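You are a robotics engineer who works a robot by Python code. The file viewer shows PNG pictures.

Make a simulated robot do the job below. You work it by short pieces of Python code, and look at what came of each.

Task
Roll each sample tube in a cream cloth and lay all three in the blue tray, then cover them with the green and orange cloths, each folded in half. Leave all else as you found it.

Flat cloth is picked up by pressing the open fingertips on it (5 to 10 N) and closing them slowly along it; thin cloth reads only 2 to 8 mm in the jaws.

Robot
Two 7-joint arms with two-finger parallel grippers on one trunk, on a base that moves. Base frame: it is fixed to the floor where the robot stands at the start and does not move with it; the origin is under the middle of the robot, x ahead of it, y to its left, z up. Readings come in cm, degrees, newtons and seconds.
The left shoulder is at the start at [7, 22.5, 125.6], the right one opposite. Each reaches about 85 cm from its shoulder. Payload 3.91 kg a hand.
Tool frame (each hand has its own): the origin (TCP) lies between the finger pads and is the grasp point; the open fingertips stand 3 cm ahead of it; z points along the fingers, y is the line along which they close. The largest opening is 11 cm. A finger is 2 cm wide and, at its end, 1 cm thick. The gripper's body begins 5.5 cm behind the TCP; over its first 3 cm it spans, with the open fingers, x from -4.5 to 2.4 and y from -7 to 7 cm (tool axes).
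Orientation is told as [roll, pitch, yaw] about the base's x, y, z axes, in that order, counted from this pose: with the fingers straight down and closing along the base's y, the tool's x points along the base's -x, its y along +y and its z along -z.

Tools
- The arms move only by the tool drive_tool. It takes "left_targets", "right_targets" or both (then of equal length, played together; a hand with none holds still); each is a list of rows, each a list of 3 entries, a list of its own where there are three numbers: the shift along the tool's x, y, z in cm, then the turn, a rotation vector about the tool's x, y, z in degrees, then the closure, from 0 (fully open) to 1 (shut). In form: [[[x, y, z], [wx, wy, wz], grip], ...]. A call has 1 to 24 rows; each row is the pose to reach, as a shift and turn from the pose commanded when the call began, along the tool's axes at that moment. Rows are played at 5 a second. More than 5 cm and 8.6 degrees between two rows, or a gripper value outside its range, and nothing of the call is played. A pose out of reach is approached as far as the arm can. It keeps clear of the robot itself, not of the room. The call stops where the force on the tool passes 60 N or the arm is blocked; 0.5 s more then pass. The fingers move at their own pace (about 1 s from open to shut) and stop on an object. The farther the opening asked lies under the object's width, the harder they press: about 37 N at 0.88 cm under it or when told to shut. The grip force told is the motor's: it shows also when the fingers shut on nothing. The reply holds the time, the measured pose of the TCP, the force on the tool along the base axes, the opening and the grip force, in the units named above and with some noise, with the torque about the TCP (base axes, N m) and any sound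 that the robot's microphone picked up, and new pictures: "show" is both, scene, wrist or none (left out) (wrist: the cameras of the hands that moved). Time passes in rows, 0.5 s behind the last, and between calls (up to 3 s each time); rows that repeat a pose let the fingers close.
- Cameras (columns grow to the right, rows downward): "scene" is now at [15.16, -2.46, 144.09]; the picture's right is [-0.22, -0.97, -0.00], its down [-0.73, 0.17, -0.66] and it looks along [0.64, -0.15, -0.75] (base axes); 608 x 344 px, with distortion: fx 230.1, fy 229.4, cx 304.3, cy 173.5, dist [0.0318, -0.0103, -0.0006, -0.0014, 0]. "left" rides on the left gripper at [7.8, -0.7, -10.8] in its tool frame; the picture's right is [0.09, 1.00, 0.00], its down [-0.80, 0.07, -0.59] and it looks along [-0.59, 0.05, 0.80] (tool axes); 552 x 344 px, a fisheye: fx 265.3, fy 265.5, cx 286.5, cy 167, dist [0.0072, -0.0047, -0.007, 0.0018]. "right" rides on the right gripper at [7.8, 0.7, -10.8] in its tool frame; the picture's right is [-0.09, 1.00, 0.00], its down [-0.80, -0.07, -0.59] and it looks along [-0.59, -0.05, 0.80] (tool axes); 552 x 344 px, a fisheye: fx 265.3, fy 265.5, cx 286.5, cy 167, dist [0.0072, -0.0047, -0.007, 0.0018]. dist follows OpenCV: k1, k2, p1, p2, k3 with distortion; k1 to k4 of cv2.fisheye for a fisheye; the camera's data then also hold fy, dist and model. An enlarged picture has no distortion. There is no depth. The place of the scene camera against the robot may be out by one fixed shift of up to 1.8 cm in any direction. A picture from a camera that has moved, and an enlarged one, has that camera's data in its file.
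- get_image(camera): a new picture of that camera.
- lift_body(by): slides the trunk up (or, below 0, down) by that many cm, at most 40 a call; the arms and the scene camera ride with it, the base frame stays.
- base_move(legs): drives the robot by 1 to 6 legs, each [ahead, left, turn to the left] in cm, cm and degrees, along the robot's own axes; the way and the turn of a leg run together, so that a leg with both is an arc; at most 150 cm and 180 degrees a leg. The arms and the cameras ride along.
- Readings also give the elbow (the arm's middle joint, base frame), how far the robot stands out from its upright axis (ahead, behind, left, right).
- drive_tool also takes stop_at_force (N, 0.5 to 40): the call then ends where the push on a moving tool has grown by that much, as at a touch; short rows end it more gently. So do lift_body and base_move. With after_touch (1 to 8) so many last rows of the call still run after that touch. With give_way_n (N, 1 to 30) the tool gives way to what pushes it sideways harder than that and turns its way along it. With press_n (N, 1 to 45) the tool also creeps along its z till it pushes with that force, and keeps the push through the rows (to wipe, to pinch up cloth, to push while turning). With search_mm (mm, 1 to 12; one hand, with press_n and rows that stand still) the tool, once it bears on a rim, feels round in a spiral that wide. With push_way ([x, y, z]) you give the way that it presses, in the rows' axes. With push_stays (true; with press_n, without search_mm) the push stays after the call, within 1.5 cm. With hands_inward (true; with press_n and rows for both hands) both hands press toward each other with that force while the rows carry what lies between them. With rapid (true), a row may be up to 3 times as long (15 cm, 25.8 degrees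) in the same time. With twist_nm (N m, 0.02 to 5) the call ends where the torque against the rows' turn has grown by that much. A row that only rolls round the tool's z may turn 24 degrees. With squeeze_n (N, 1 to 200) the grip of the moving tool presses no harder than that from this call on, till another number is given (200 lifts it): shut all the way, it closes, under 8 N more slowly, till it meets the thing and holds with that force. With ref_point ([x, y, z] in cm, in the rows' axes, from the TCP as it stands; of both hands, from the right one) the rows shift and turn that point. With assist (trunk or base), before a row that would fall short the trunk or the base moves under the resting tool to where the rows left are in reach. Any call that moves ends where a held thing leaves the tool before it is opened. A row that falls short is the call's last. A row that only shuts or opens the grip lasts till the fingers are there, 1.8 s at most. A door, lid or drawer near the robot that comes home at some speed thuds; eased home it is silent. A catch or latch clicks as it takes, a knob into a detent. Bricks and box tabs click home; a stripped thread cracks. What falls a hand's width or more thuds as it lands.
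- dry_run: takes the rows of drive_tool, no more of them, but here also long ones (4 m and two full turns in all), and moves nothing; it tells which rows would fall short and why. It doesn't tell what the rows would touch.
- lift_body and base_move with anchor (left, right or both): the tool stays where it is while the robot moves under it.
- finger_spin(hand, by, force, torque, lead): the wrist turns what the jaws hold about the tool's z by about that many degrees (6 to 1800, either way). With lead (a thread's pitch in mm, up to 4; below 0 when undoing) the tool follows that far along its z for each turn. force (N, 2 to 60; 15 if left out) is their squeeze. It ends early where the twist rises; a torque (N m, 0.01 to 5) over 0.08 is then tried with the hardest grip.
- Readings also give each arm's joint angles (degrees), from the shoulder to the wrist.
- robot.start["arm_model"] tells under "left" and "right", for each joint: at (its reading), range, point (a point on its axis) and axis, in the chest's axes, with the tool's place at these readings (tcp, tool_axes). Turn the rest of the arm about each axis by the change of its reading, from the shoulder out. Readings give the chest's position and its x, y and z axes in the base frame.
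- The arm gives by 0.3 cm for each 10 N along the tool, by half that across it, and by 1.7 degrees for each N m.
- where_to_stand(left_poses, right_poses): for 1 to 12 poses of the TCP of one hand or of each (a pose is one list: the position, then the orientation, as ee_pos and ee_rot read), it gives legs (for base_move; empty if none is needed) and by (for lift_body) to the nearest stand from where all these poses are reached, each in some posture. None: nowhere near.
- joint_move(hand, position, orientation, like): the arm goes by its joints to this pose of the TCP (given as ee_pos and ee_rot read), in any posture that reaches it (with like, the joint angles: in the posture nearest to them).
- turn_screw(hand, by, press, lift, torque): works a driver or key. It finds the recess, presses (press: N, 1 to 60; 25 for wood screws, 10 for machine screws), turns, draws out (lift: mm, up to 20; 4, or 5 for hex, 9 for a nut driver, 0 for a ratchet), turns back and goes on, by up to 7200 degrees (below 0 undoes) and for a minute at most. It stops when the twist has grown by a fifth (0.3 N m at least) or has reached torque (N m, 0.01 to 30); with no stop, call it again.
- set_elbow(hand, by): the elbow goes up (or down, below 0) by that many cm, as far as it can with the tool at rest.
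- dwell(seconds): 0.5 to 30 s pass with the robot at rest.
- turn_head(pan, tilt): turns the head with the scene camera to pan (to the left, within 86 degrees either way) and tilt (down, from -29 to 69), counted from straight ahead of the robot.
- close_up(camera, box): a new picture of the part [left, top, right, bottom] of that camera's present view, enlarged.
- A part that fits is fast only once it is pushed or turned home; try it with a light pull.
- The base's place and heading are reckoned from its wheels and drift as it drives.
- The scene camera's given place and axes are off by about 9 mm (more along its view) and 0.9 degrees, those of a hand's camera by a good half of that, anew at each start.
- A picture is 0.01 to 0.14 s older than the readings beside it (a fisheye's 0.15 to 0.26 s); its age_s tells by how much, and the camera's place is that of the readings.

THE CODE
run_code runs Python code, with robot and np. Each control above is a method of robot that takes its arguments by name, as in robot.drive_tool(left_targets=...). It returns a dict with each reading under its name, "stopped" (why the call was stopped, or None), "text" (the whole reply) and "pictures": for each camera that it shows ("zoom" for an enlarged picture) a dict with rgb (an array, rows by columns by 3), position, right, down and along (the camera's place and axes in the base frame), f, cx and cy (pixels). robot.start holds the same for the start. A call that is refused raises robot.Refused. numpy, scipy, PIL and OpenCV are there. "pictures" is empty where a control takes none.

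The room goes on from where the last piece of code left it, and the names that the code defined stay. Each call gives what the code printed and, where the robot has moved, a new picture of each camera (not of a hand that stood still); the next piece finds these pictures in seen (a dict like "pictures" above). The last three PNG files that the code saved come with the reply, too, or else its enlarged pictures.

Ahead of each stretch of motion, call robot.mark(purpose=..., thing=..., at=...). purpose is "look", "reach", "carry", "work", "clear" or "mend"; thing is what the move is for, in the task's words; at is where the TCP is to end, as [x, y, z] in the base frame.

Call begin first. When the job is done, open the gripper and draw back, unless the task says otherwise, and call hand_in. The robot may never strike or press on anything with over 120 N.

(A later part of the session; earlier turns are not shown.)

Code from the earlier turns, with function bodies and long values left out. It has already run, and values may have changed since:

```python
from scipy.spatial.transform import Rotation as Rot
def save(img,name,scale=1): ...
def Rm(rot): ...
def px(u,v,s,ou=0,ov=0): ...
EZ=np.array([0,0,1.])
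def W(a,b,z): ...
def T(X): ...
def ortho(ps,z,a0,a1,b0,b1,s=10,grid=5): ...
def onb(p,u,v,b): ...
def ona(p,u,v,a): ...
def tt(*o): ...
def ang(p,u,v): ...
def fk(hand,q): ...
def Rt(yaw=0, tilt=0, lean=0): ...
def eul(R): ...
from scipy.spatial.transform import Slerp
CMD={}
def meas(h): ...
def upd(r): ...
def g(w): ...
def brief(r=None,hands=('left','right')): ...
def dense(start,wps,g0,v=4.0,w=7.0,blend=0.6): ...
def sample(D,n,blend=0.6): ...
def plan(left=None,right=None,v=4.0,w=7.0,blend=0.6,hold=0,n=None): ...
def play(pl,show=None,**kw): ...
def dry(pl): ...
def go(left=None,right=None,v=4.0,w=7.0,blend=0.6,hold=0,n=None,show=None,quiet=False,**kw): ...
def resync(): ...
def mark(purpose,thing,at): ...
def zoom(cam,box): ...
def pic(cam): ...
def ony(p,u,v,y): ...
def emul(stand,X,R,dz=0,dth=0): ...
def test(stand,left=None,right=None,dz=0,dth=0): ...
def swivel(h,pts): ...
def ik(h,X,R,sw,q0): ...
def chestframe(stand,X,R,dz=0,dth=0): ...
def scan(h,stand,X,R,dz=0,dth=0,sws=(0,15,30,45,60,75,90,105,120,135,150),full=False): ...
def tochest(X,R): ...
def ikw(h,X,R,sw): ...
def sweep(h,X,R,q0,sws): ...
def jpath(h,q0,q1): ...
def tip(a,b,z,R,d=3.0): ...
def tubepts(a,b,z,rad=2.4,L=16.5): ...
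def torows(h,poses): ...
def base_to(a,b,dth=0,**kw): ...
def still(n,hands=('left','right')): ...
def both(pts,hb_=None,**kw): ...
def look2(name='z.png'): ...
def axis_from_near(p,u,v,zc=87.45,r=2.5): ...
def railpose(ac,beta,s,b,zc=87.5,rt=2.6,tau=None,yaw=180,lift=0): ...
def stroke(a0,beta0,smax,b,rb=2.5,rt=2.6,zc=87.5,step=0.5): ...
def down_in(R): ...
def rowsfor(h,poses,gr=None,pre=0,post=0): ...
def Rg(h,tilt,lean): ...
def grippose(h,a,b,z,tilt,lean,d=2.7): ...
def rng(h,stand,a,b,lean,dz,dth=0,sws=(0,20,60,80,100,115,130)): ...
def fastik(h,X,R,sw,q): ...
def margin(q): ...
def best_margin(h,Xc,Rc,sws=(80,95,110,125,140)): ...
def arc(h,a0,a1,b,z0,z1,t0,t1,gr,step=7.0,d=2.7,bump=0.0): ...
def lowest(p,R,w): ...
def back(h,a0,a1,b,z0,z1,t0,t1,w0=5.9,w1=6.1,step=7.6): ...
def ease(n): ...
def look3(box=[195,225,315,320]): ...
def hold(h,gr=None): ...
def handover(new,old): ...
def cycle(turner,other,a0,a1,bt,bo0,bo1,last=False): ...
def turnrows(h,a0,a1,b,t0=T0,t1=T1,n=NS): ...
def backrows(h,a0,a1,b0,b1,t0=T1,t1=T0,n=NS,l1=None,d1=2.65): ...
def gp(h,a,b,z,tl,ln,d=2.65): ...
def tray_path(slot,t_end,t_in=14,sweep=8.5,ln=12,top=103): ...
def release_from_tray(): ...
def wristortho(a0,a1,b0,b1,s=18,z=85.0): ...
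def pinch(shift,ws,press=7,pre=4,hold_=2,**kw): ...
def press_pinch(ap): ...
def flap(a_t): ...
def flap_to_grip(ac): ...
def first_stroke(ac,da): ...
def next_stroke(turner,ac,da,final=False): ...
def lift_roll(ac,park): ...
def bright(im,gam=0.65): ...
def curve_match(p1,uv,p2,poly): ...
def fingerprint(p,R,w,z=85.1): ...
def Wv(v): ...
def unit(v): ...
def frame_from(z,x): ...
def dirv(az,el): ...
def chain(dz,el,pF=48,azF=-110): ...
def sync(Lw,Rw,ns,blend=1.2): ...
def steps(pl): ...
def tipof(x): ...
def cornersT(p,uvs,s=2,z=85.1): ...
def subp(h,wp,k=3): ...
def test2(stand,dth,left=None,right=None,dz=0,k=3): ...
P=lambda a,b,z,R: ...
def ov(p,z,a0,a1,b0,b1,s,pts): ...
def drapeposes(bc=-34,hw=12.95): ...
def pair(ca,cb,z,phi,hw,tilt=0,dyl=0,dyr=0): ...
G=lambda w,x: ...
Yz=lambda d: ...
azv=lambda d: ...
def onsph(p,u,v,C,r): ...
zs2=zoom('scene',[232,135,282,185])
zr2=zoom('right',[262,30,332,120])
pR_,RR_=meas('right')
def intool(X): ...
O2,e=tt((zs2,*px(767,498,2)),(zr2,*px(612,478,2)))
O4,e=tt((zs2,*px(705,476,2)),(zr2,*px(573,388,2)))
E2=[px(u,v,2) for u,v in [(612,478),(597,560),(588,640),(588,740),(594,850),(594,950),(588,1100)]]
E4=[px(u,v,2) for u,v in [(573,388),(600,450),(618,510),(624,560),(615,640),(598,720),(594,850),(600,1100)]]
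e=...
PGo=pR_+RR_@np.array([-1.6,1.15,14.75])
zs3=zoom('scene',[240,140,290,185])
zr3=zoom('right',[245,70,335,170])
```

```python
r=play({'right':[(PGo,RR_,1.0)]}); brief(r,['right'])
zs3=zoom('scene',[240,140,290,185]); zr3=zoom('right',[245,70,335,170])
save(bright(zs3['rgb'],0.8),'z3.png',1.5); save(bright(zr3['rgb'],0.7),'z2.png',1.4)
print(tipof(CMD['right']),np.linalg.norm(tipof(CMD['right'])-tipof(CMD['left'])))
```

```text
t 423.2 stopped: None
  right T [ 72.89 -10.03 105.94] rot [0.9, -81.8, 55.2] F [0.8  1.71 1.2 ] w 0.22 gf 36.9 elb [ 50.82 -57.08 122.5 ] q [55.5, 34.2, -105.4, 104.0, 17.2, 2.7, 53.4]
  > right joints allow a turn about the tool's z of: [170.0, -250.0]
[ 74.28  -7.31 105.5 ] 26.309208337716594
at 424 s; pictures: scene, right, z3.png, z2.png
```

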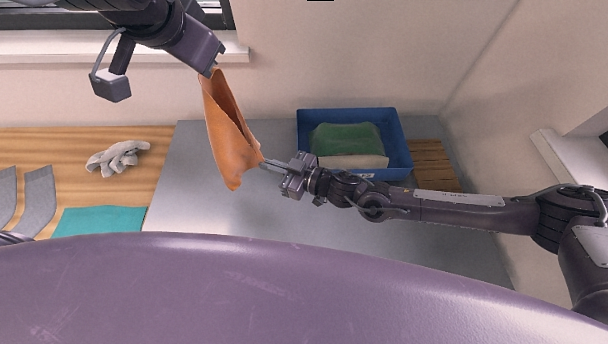

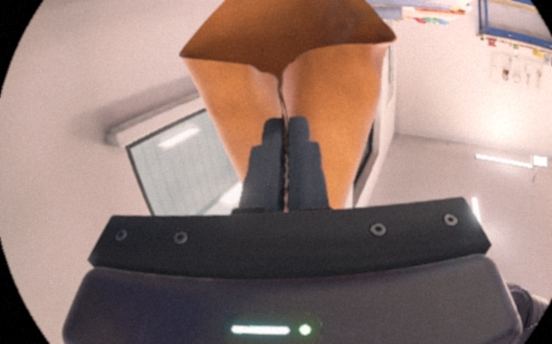

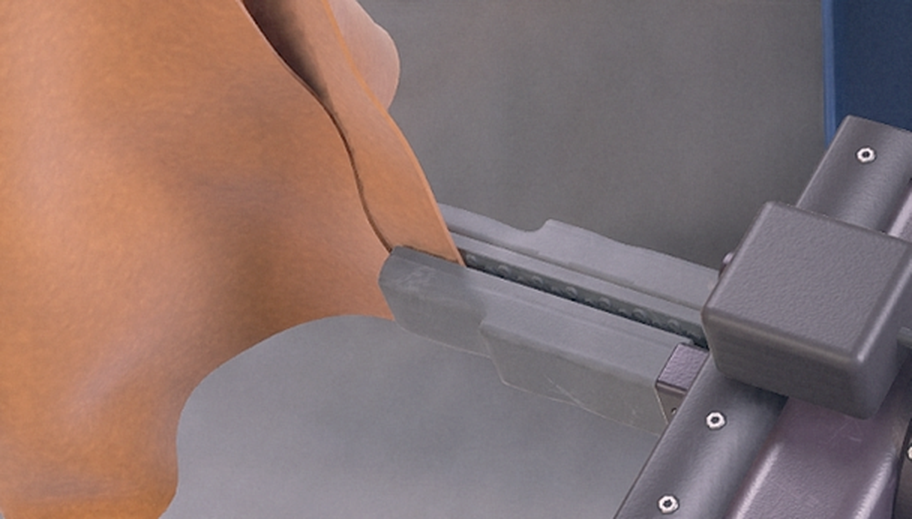

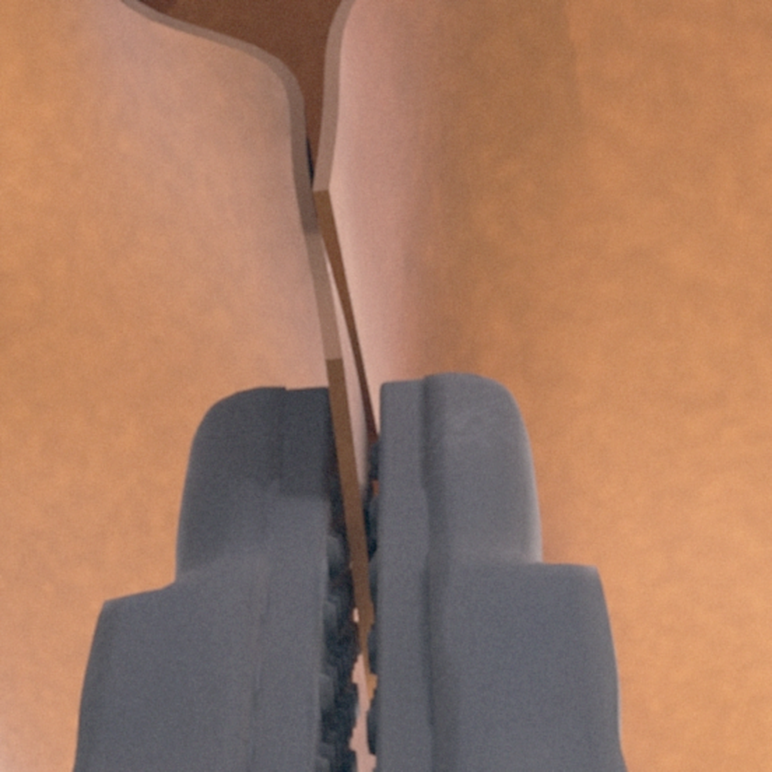

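```python
tl,tr=tipof(CMD['left']),tipof(CMD['right']); c0=(tl+tr)/2; d0=unit(tl-tr); c1=np.array([81,1.1,118.5]); d1=np.array([0,1.,0])
RLh=Rt(-90,12,-3); RRh=Rt(90,8,22)
sL=Slerp([0,1],Rot.from_matrix([CMD['left'][1],RLh])); sR=Slerp([0,1],Rot.from_matrix([CMD['right'][1],RRh]))
Lw=[];Rw=[]
for f in (0.25,0.5,0.75,1):
    om=np.arccos(d0@d1); dd=(np.sin((1-f)*om)*d0+np.sin(f*om)*d1)/np.sin(om); cc=c0+(c1-c0)*f
    a_,b_=cc+dd*12.85,cc-dd*12.85; Ra,Rb=sL(f).as_matrix(),sR(f).as_matrix()
    Lw.append((tip(*a_,Ra),Ra,1)); Rw.append((tip(*b_,Rb),Rb,1))
pl=sync(Lw,Rw,[4,4,4,4]); steps(pl); d=dry(pl)
print([round(float(np.linalg.norm(tipof(a)-tipof(b))),1) for a,b in zip(pl['left'],pl['right'])])
if 'every row' in d['text']:
    mark('work','orange cloth',Rw[-1][0]); r=play(pl); brief(r)
zl=pic('left'); zs=zoom('scene',[140,80,320,210]); zr=pic('right')
save(bright(zl['rgb'],0.9),'z1.png',1.6); save(bright(zs['rgb'],0.8),'z3.png',2); save(bright(zr['rgb'],0.9),'z2.png',1.6)
```

```text
left max step 1.47 cm 3.7 deg 18
right max step 1.31 cm 3.9 deg 18
dry(18 rows): every row is in reach
[26.1, 25.8, 25.6, 25.5, 25.4, 25.3, 25.3, 25.3, 25.3, 25.3, 25.3, 25.3, 25.3, 25.3, 25.3, 25.4, 25.6, 25.7]
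t 428.0 stopped: stopped in row 18 (left hand): the held thing left the tool; the commanded pose is now the measured one
  left T [ 80.32  14.27 121.27] rot [12.2, -3.4, -96.5] F [ 0.11 -0.89  1.9 ] w 0.07 gf 0.1 elb [ 51.91  33.38 144.2 ] q [150.9, 76.4, -138.7, 115.8, -83.8, 9.1, 46.7]
  right T [ 80.58 -12.88 121.16] rot [-8.0, -22.1, 82.9] F [-0.08  1.5  -0.9 ] w 0.22 gf 37.3 elb [ 60.09 -47.02 147.31] q [109.6, 10.8, -100.2, 88.6, -59.1, 18.6, 76.6]
  > left joints allow a turn about the tool's z of: [220.0, -120.0]
  > right joints allow a turn about the tool's z of: [100.0, -280.0]
  > stopped in row 18 (left hand): the held thing left the tool; the commanded pose is now the measured one
at 430 s; pictures: scene, right, left, z1.png, z3.png, z2.png
```

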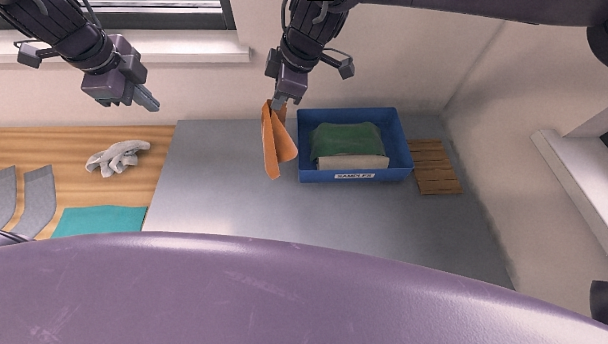

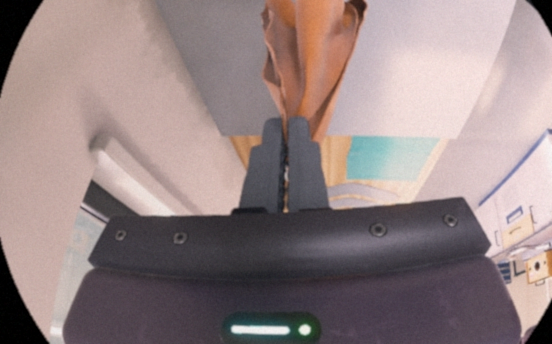

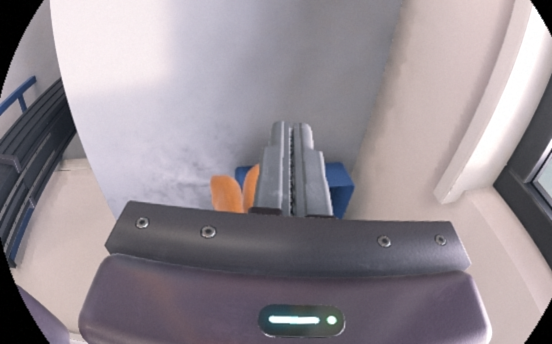

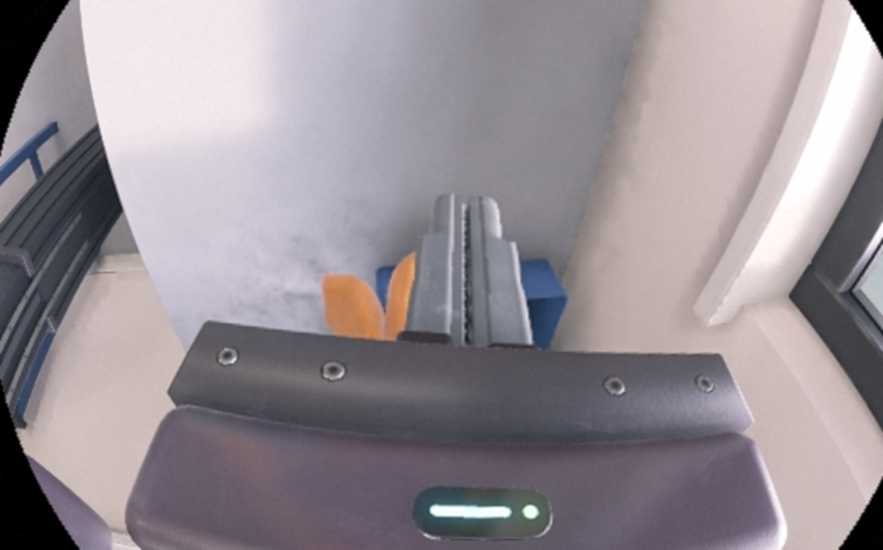

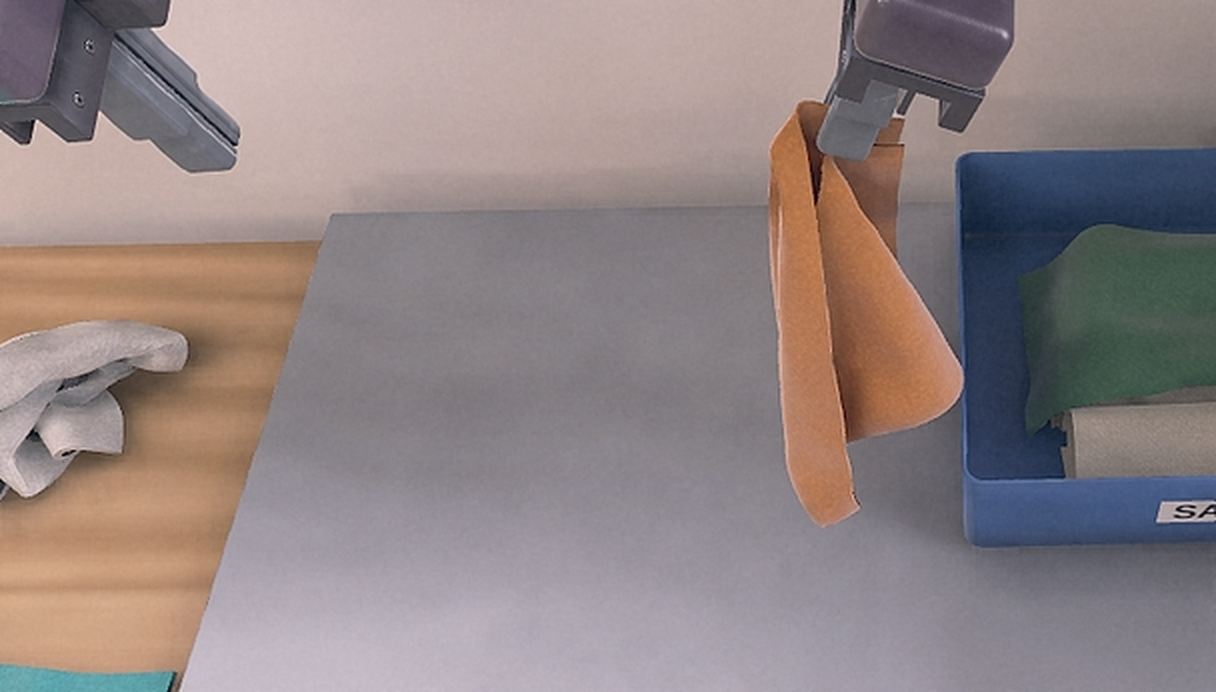

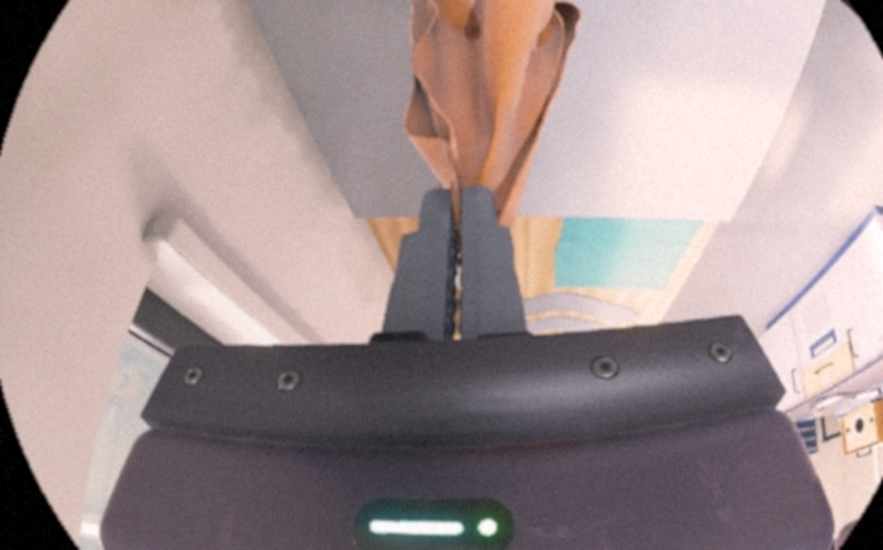

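```python
zs2=zoom('scene',[250,90,305,190]); zr2=zoom('right',[235,0,385,170]); zs3=zoom('scene',[257,92,297,125]); zl2=zoom('left',[195,150,275,220])
save(bright(zs3['rgb'],0.7),'z3.png',2); save(bright(zr2['rgb'],0.8),'z2.png',2); save(bright(zs2['rgb'],0.8),'z1.png',2)
```

```text
at 432 s; pictures: z3.png, z2.png, z1.png
```

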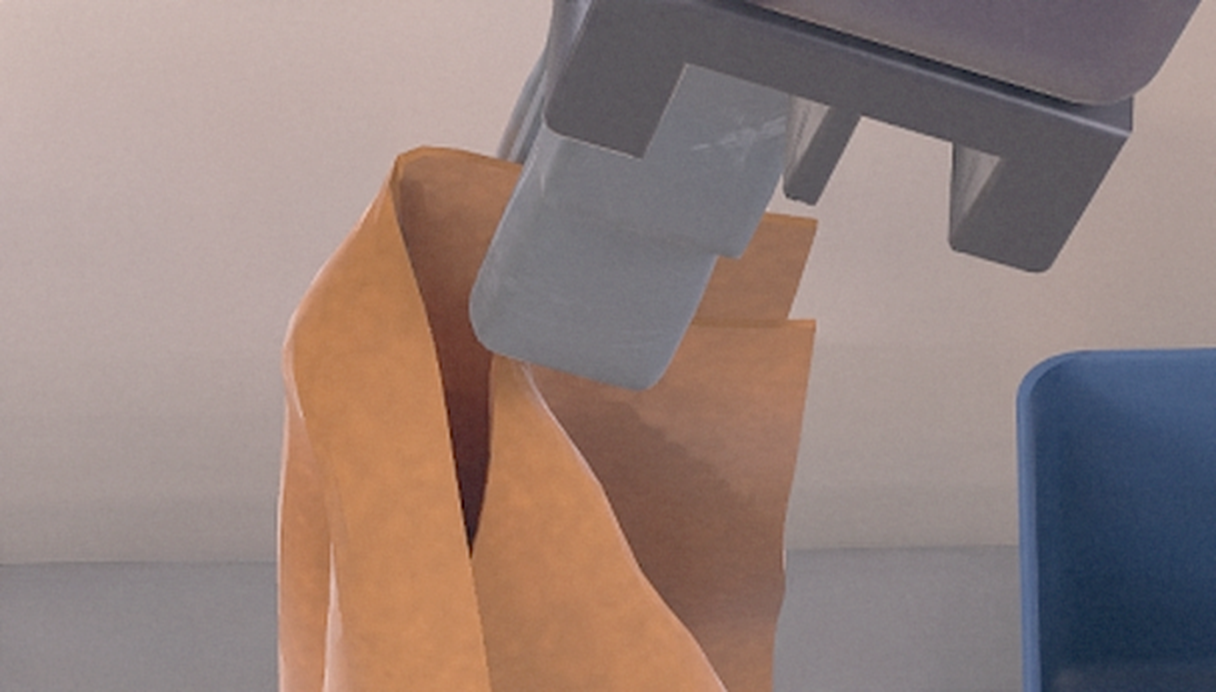

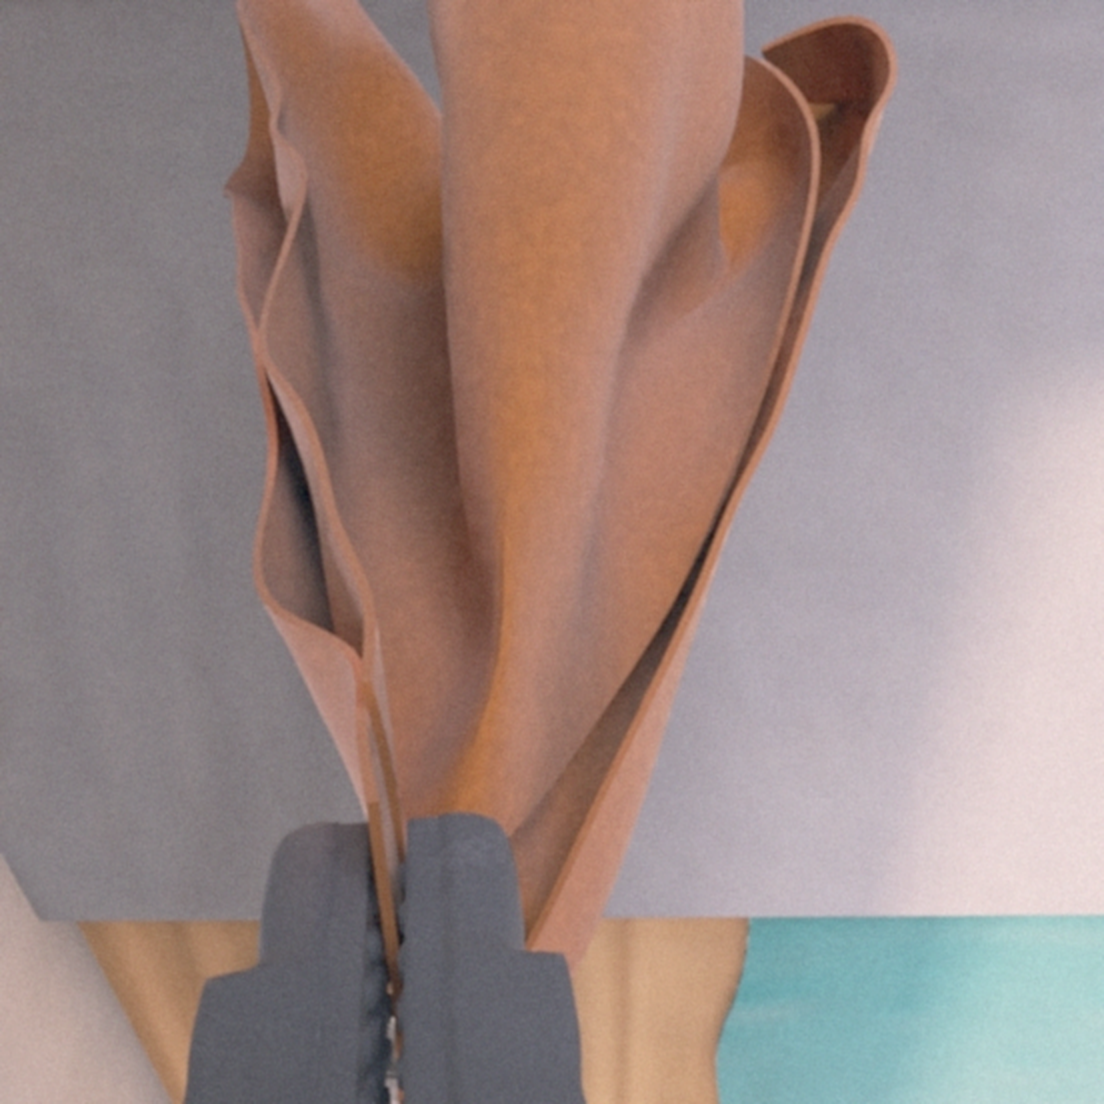

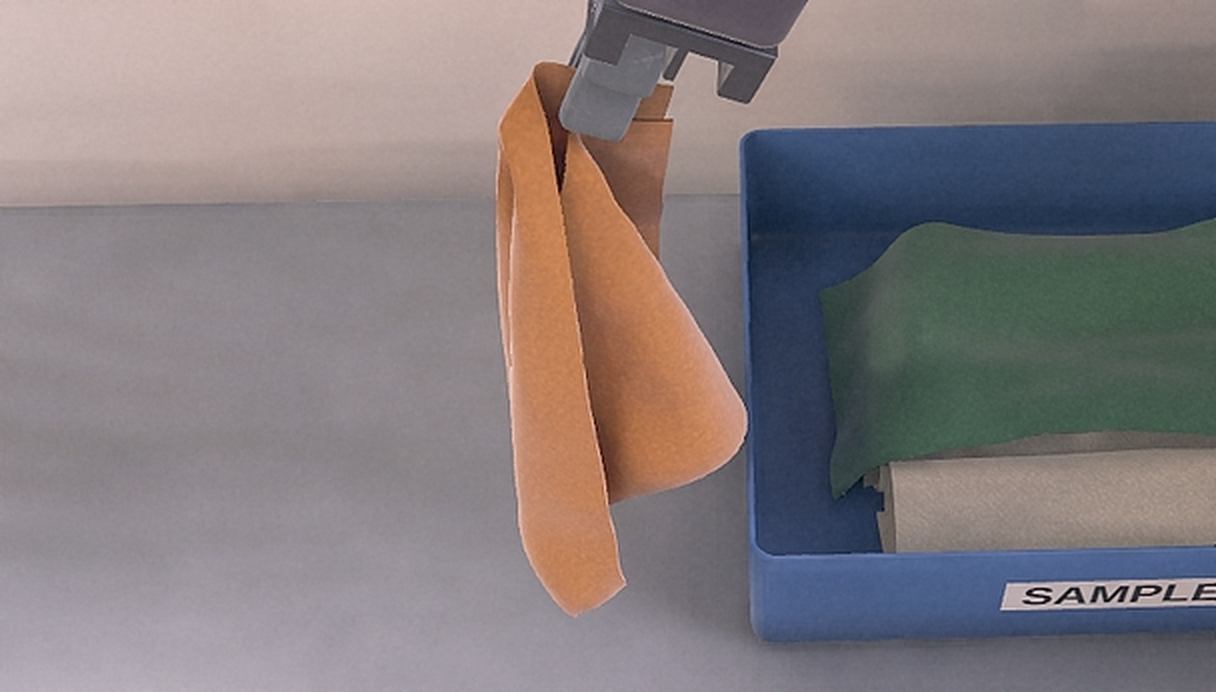

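```python
zs3=zoom('scene',[257,155,297,188]); zr3=zoom('right',[325,0,375,50]); zl2=zoom('left',[200,155,270,215])
save(bright(zs3['rgb'],0.7),'z3.png',2); save(bright(zr3['rgb'],0.7),'z2.png',1.6); save(bright(zl2['rgb'],0.9),'z1.png',1.6)
print(T(zr3['position']),T(zl2['position']))
```

```text
[ 78.61 -23.36 127.76] [ 77.12  22.81 131.08]
at 432 s; pictures: z3.png, z2.png, z1.png
```

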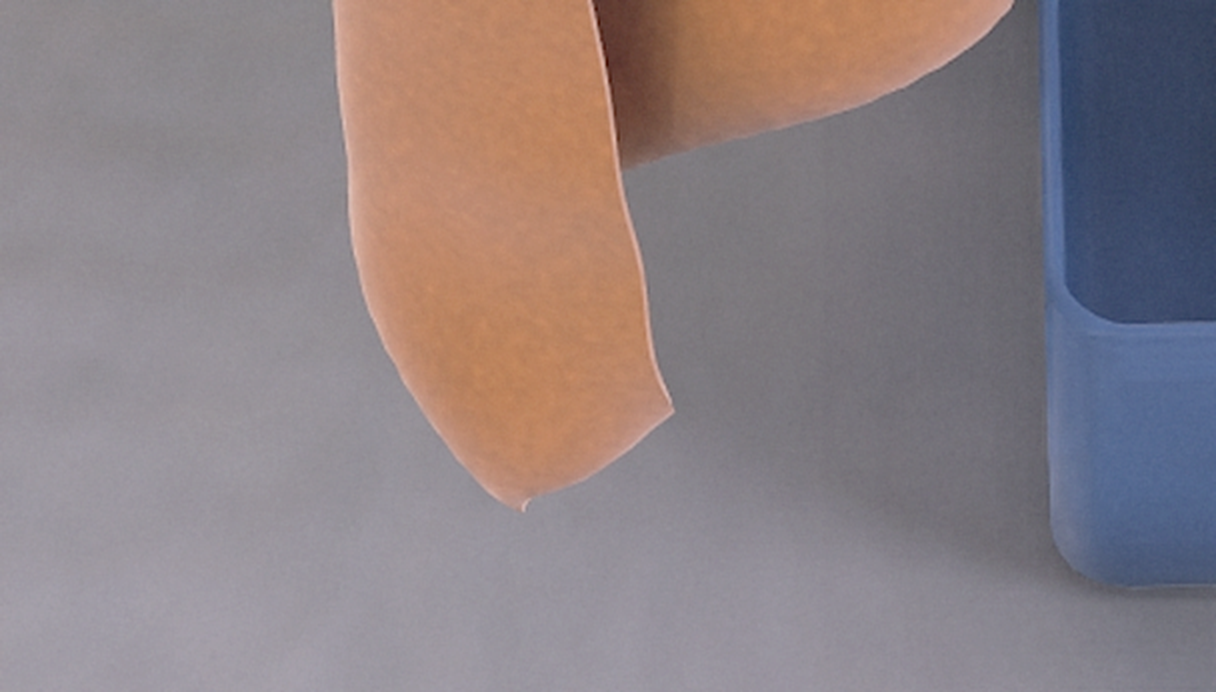

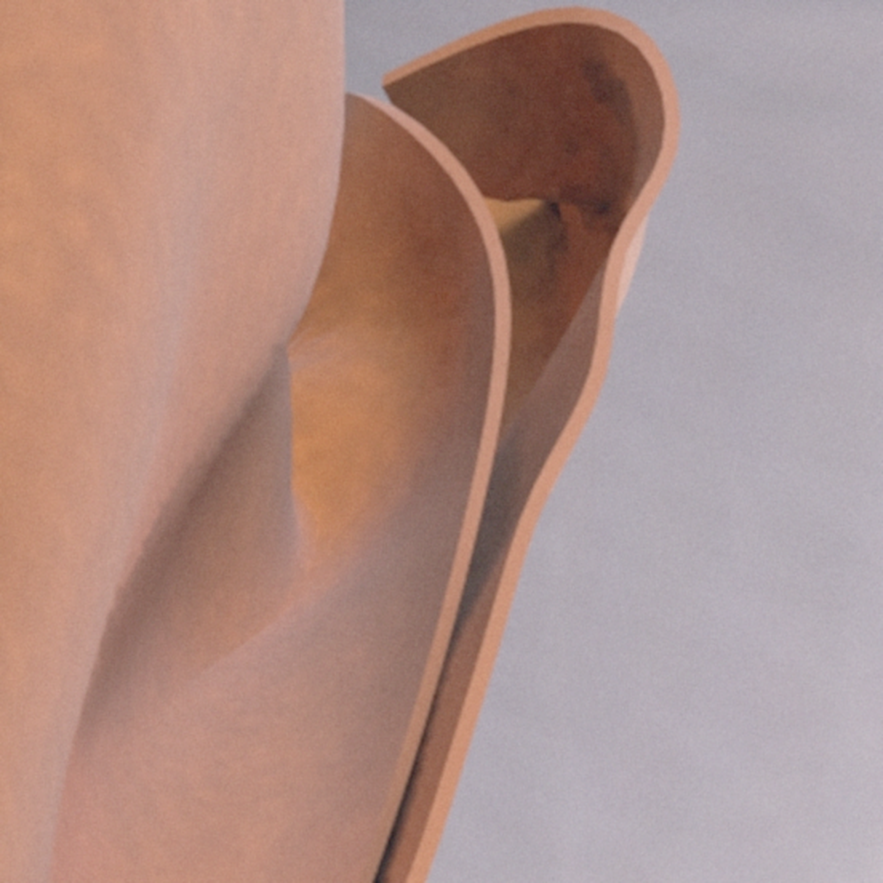

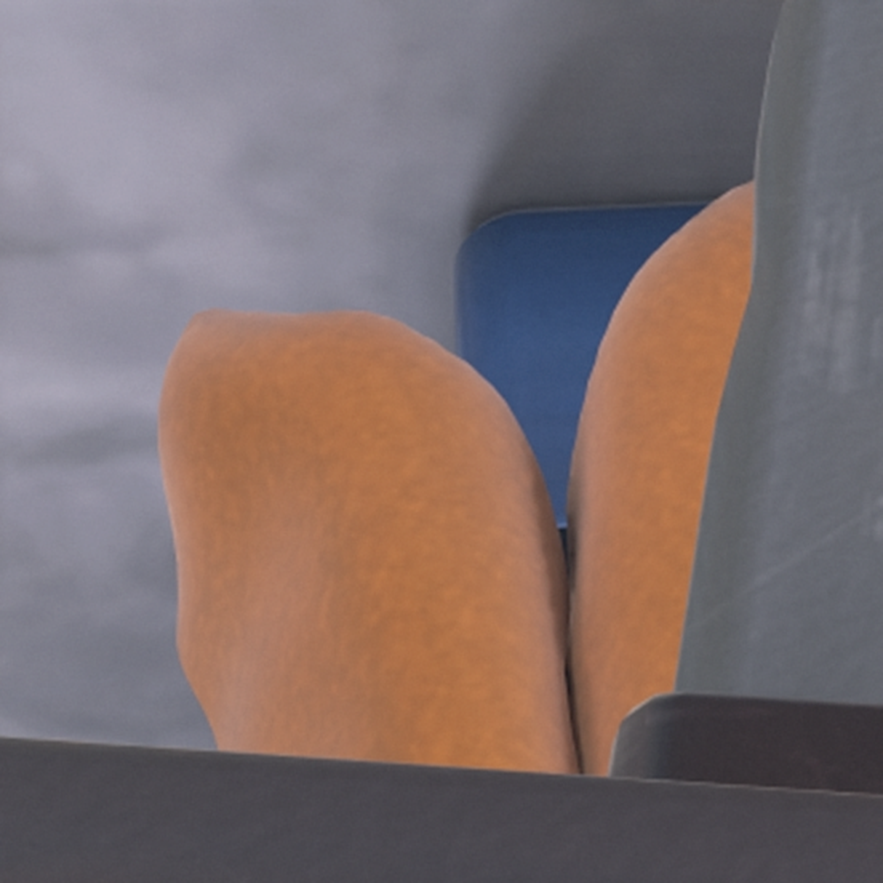

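```python
Eo=[px(u,v,1.6) for u,v in [(410,880),(470,690),(525,520),(595,380),(612,270),(660,180),(672,120),(650,50),(590,12),(520,22),(450,52),(385,85)]]
for u,v in [(597,10),(612,120),(628,200),(645,280),(655,360),(673,410),(610,458),(560,488),(524,510)]:
    print('outer',(u,v),curve_match(zs3,px(u,v,2),zr3,Eo))
Sl=[px(u,v,1.6) for u,v in [(215,740),(180,650),(162,430),(175,350),(205,312),(290,314),(370,313),(460,360),(520,420),(560,530),(580,770)]]
for u,v in [(337,50),(350,200),(365,290),(410,390),(470,470),(524,510),(600,465),(673,410)]:
    print('sil',(u,v),curve_match(zs3,px(u,v,2),zl2,Sl))
for u,v in [(385,85),(485,200),(560,202),(590,12),(672,120)]:
    print('r-l',(u,v),curve_match(zr3,px(u,v,1.6),zl2,Sl))
print(tipof(CMD['right']))
```

```text
outer (597, 10) (array([ 76.14, -10.98, 106.01]), 0.0)
outer (612, 120) (array([ 75.62, -11.03, 104.3 ]), 0.02)
outer (628, 200) (array([ 75.3 , -11.1 , 102.93]), 0.0)
outer (645, 280) (array([ 74.9 , -11.22, 101.58]), 0.0)
outer (655, 360) (array([ 74.69, -11.21,  99.86]), 0.0)
outer (673, 410) (array([ 75.02, -11.16,  98.07]), 0.3)
outer (610, 458) (array([ 75.18, -10.27,  96.3 ]), 0.0)
outer (560, 488) (array([75.71, -9.38, 94.49]), 0.0)
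outer (524, 510) (array([76.02, -8.72, 93.28]), 0.0)
sil (337, 50) (array([ 79.12,  -6.91, 100.8 ]), 0.01)
sil (350, 200) (array([77.97, -6.86, 98.79]), 0.02)
sil (365, 290) (array([ 74.56,  -7.68, 102.09]), 0.01)
sil (410, 390) (array([75.88, -7.57, 97.15]), 0.02)
sil (470, 470) (array([75.09, -8.32, 96.23]), 0.01)
sil (524, 510) (array([74.36, -9.11, 96.36]), 0.0)
sil (600, 465) (array([ 74.22, -10.3 ,  97.87]), 0.0)
sil (673, 410) (array([ 74.29, -11.4 ,  99.2 ]), 0.01)
r-l (385, 85) (array([76.46, -9.4 , 95.16]), 0.01)
r-l (485, 200) (array([75.55, -8.69, 95.87]), 0.01)
r-l (560, 202) (array([74.89, -8.62, 95.88]), 0.01)
r-l (590, 12) (array([74.69, -9.66, 94.83]), 0.0)
r-l (672, 120) (array([74.17, -9.73, 97.1 ]), 0.0)
[ 81.01 -11.76 118.41]
at 432 s; pictures: none, as the robot has not moved
```

```python
pR0,RR0=CMD['right']; GP=np.array([75.4,-10.4,98.3])
def chain2(sh,el,az=-85):
    RG=frame_from(dirv(az,el),-EZ); PG=Wv(GP+np.array(sh))-3*RG[:,2]
    RV=frame_from(dirv(-85,-15),-EZ)
    L=[(tip(72,10,(118+GP[2]+sh[2]-12)/2,RV),RV,g(5)),(PG-RG[:,2]*9,RG,g(5)),(PG,RG,g(5))]
    Rr=[(pR0+Wv(sh)*0.6,RR0,1),(pR0+Wv(sh),RR0,1),(pR0+Wv(sh)+EZ*3,RR0,1)]
    return L,Rr
for sh in ((-3,4,14),(-3,4,18),(-3,4,22),(-6,4,22)):
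    for el in (45,55):
        L,Rr=chain2(sh,el); print(sh,el,end=' '); d=dry({'left':subp('left',L,4),'right':subp('right',Rr,4)})
```

```text
(-3, 4, 14) 45 dry(12 rows): left hand would fall short: row 5 (row 5: joint 3 at its end (1 is at the shoulder); short by 0.6 cm and 3.0 degrees; another posture of the arm reaches the last pose; with assist the robot looks for a place from which the rows are in reach)
(-3, 4, 14) 55 dry(12 rows): left hand would fall short: row 5 (row 5: joint 3 at its end (1 is at the shoulder); short by 1.0 cm and 5.0 degrees; another posture of the arm reaches the last pose; with assist the robot looks for a place from which the rows are in reach)
(-3, 4, 18) 45 dry(12 rows): left hand would fall short: row 5 (row 5: joint 3 at its end (1 is at the shoulder); short by 0.4 cm and 2.0 degrees; another posture of the arm reaches the last pose; with assist the robot looks for a place from which the rows are in reach)
(-3, 4, 18) 55 dry(12 rows): left hand would fall short: row 5 (row 5: joint 3 at its end (1 is at the shoulder); short by 0.4 cm and 2.0 degrees; another posture of the arm reaches the last pose; with assist the robot looks for a place from which the rows are in reach)
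(-3, 4, 22) 45 dry(12 rows): left hand would fall short: row 6 (row 6: joint 3 at its end (1 is at the shoulder); short by 2.5 cm and 14.0 degrees; another posture of the arm reaches the last pose; with assist the robot looks for a place from which the rows are in reach)
(-3, 4, 22) 55 dry(12 rows): left hand would fall short: row 6 (row 6: joint 3 at its end (1 is at the shoulder); short by 3.1 cm and 17.0 degrees; another posture of the arm reaches the last pose; with assist the robot looks for a place from which the rows are in reach)
(-6, 4, 22) 45 dry(12 rows): left hand would fall short: row 6 (row 6: joint 3 at its end (1 is at the shoulder); short by 2.5 cm and 14.0 degrees; another posture of the arm reaches the last pose; with assist the robot looks for a place from which the rows are in reach)
(-6, 4, 22) 55 dry(12 rows): left hand would fall short: row 6 (row 6: joint 3 at its end (1 is at the shoulder); short by 3.1 cm and 17.0 degrees; another posture of the arm reaches the last pose; with assist the robot looks for a place from which the rows are in reach)
at 432 s; pictures: scene
```

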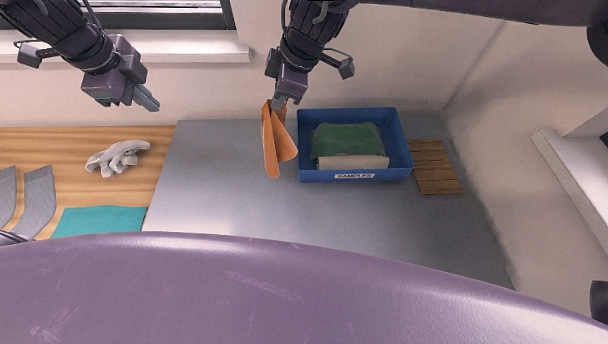

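```python
tR0=tipof(CMD['right']); relG=np.array([75.4,-8.9,98.3])-tR0
def chain3(tR,yaw,el,daz=0):
    Rr_=Yz(yaw)@RR0; G_=np.array(tR)+Yz(yaw)@relG
    RG=frame_from(dirv(90+yaw+daz,el),-EZ); PG=Wv(G_)-3*RG[:,2]
    RV=frame_from(dirv(-25,-20),-EZ)
    RLe=Rt(-90,15,-35); RRe=Rt(90,8,22)
    L=[(tip(G_[0]-4,8,G_[2]-6,RV),RV,g(5)),(PG-RG[:,2]*9,RG,g(5)),(PG,RG,g(5)),(tip(81,12,118,RLe),RLe,1)]
    Rm_=Yz(yaw/2)@RR0
    Rr=[(tip(*((tR0+np.array(tR))/2),Rm_),Rm_,1),(tip(*tR,Rr_),Rr_,1),(tip(*tR,Rr_)+EZ*3,Rr_,1),(tip(81,-11,118,RRe),RRe,1)]
    return L,Rr,G_
for tR,yaw,el,daz in (((80,-12,136),-75,45,-15),((80,-12,140),-75,45,-15),((83,-14,136),-75,35,-20),((83,-14,140),-80,45,-25)):
    L,Rr,G_=chain3(tR,yaw,el,daz); print(tR,yaw,el,daz,G_,end=' '); d=dry({'left':subp('left',L,5),'right':subp('right',Rr,5)})
```

```text
(80, -12, 136) -75 45 -15 [ 81.32  -5.84 115.89] dry(20 rows): every row is in reach
(80, -12, 140) -75 45 -15 [ 81.32  -5.84 119.89] dry(20 rows): left hand would fall short: row 6 (row 6: joint 3, 4 at its end (1 is at the shoulder); short by 2.0 cm and 9.0 degrees; another posture of the arm reaches the last pose; with assist the robot looks for a place from which the rows are in reach)
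(83, -14, 136) -75 35 -20 [ 84.32  -7.84 115.89] dry(20 rows): every row is in reach
(83, -14, 140) -80 45 -25 [ 84.85  -7.98 119.89] dry(20 rows): right hand would fall short: row 13, 14, 15 (row 13: the arm would meet the robot's body; short by 0.6 cm and 0.0 degrees; another posture of the arm reaches the last pose; with assist the robot looks for a place from which the rows are in reach)
at 432 s; pictures: scene
```

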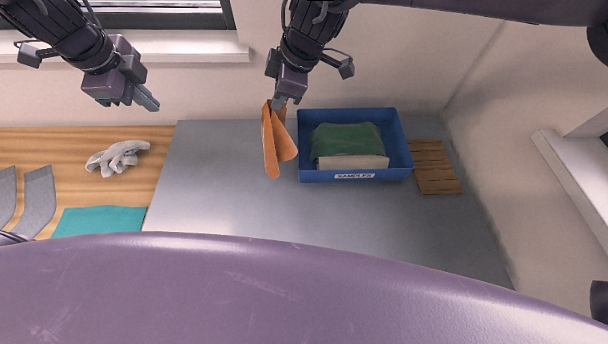

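```python
L,Rr,G_=chain3((80,-12,136),-75,38,-15)
RG=L[1][1]; PG=L[2][0]
Lw=[L[0],(PG-RG[:,2]*8,RG,g(5))]; Rw=[Rr[0],Rr[1]]
pl=sync(Lw,Rw,[14,12],blend=2); pl['right']=plan(right=[Rr[1]],n=len(pl['left'])-6,hold=6)['right']; steps(pl); d=dry(pl)
print('lowest wrist',min(T(x[0]-19*x[1][:,2])[2] for x in pl['left']),'lowest cam',min(T(x[0]+x[1]@np.array([7.8,0,-10.8]))[2] for x in pl['left']))
if 'every row' in d['text']:
    mark('mend','orange cloth',PG); r=play(pl); brief(r)
zl=pic('left'); zs=zoom('scene',[190,20,330,170]); zr=pic('right')
save(bright(zl['rgb'],0.9),'z1.png',2); save(bright(zs['rgb'],0.8),'z3.png',2); save(bright(zr['rgb'],0.9),'z2.png',1.6)
```

```text
left max step 1.26 cm 6.0 deg 28
right max step 0.88 cm 3.7 deg 28
dry(28 rows): every row is in reach
lowest wrist 97.4226908940119 lowest cam 96.32463111354986
t 440.1 stopped: None
  left T [ 72.59  -5.99 109.15] rot [179.9, -52.1, 173.5] F [-2.56  1.21 -0.9 ] w 4.96 gf 0.0 elb [ 39.35  15.47 109.1 ] q [-9.7, 20.4, -54.1, 91.9, 83.4, 39.6, 26.3]
  right T [ 78.74 -11.89 138.8 ] rot [-8.2, -22.1, 7.8] F [-0.7  -0.08  1.5 ] w 0.22 gf 37.0 elb [ 51.14 -35.29 161.4 ] q [145.0, -8.4, -105.9, 78.0, -74.3, 34.7, 154.0]
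  > left joints allow a turn about the tool's z of: [190.0, -180.0]
  > right joints allow a turn about the tool's z of: [20.0, -180.0]
at 440 s; pictures: scene, right, left, z1.png, z3.png, z2.png
```

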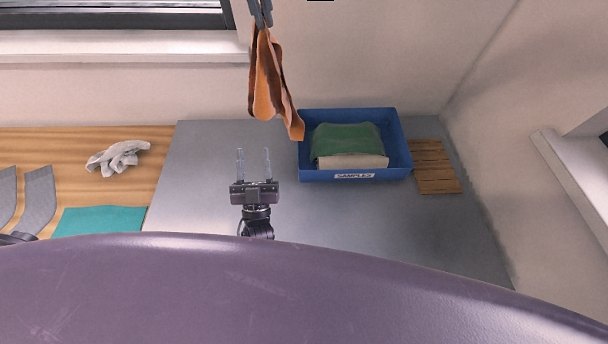

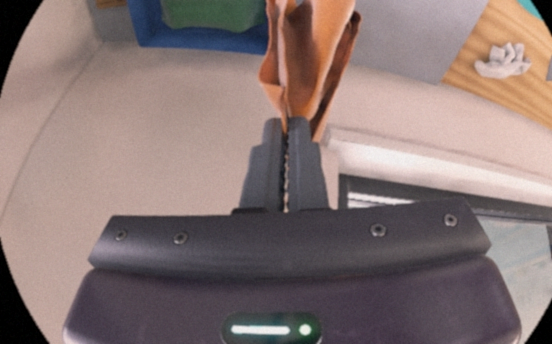

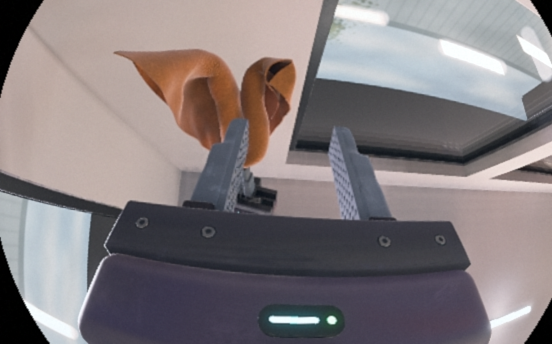

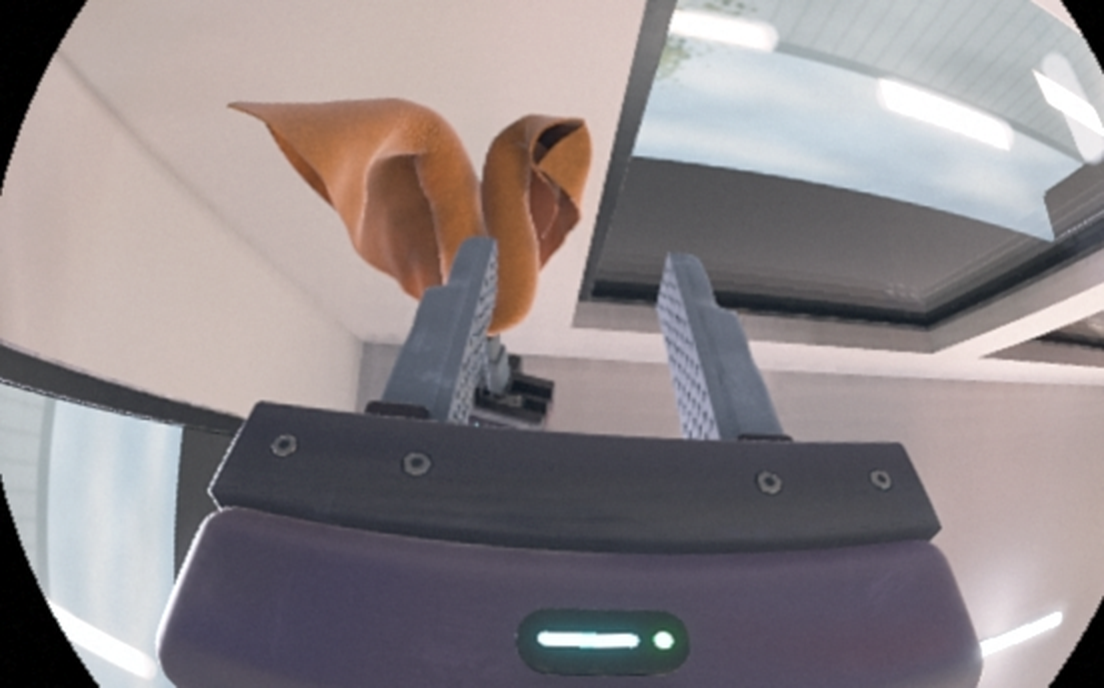

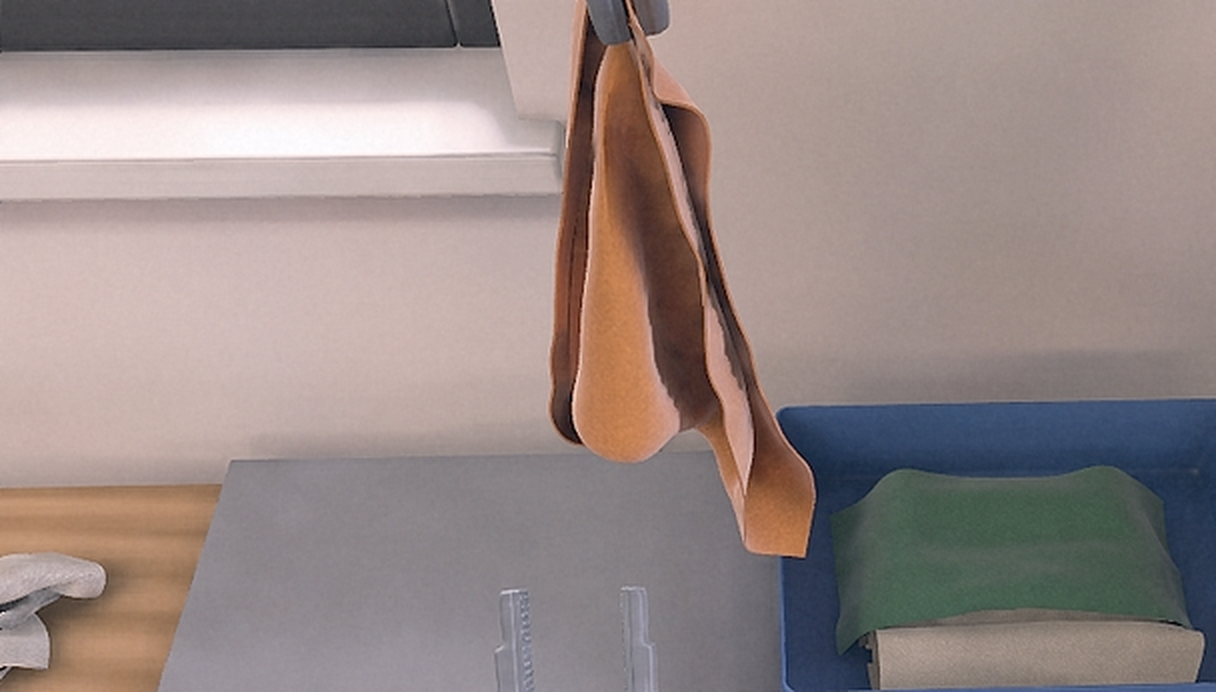

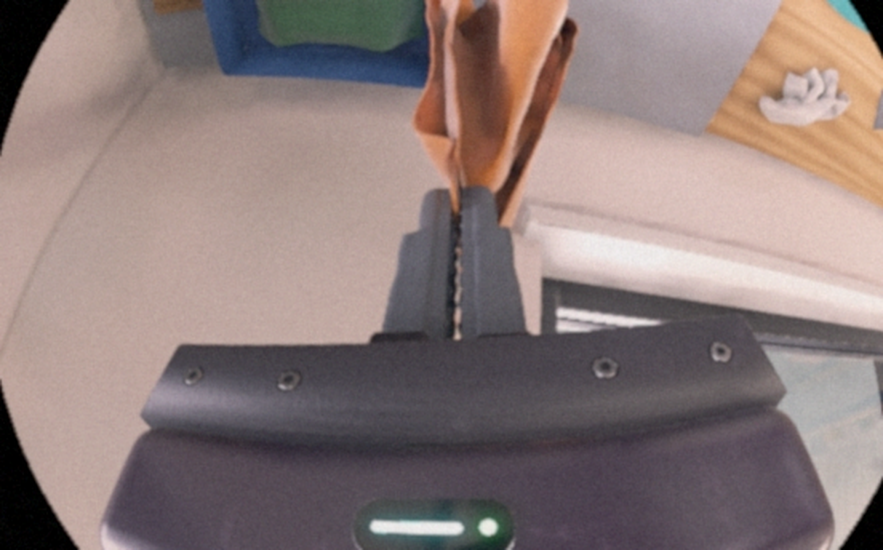

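```python
zl2=zoom('left',[230,45,310,145]); zs3=zoom('scene',[238,85,312,145]); zr3=zoom('right',[300,0,375,75])
save(bright(zl2['rgb'],0.7),'z1.png',2); save(bright(zs3['rgb'],0.7),'z3.png',2); save(bright(zr3['rgb'],0.7),'z2.png',1.6)
```

```text
at 440 s; pictures: z1.png, z3.png, z2.png
```

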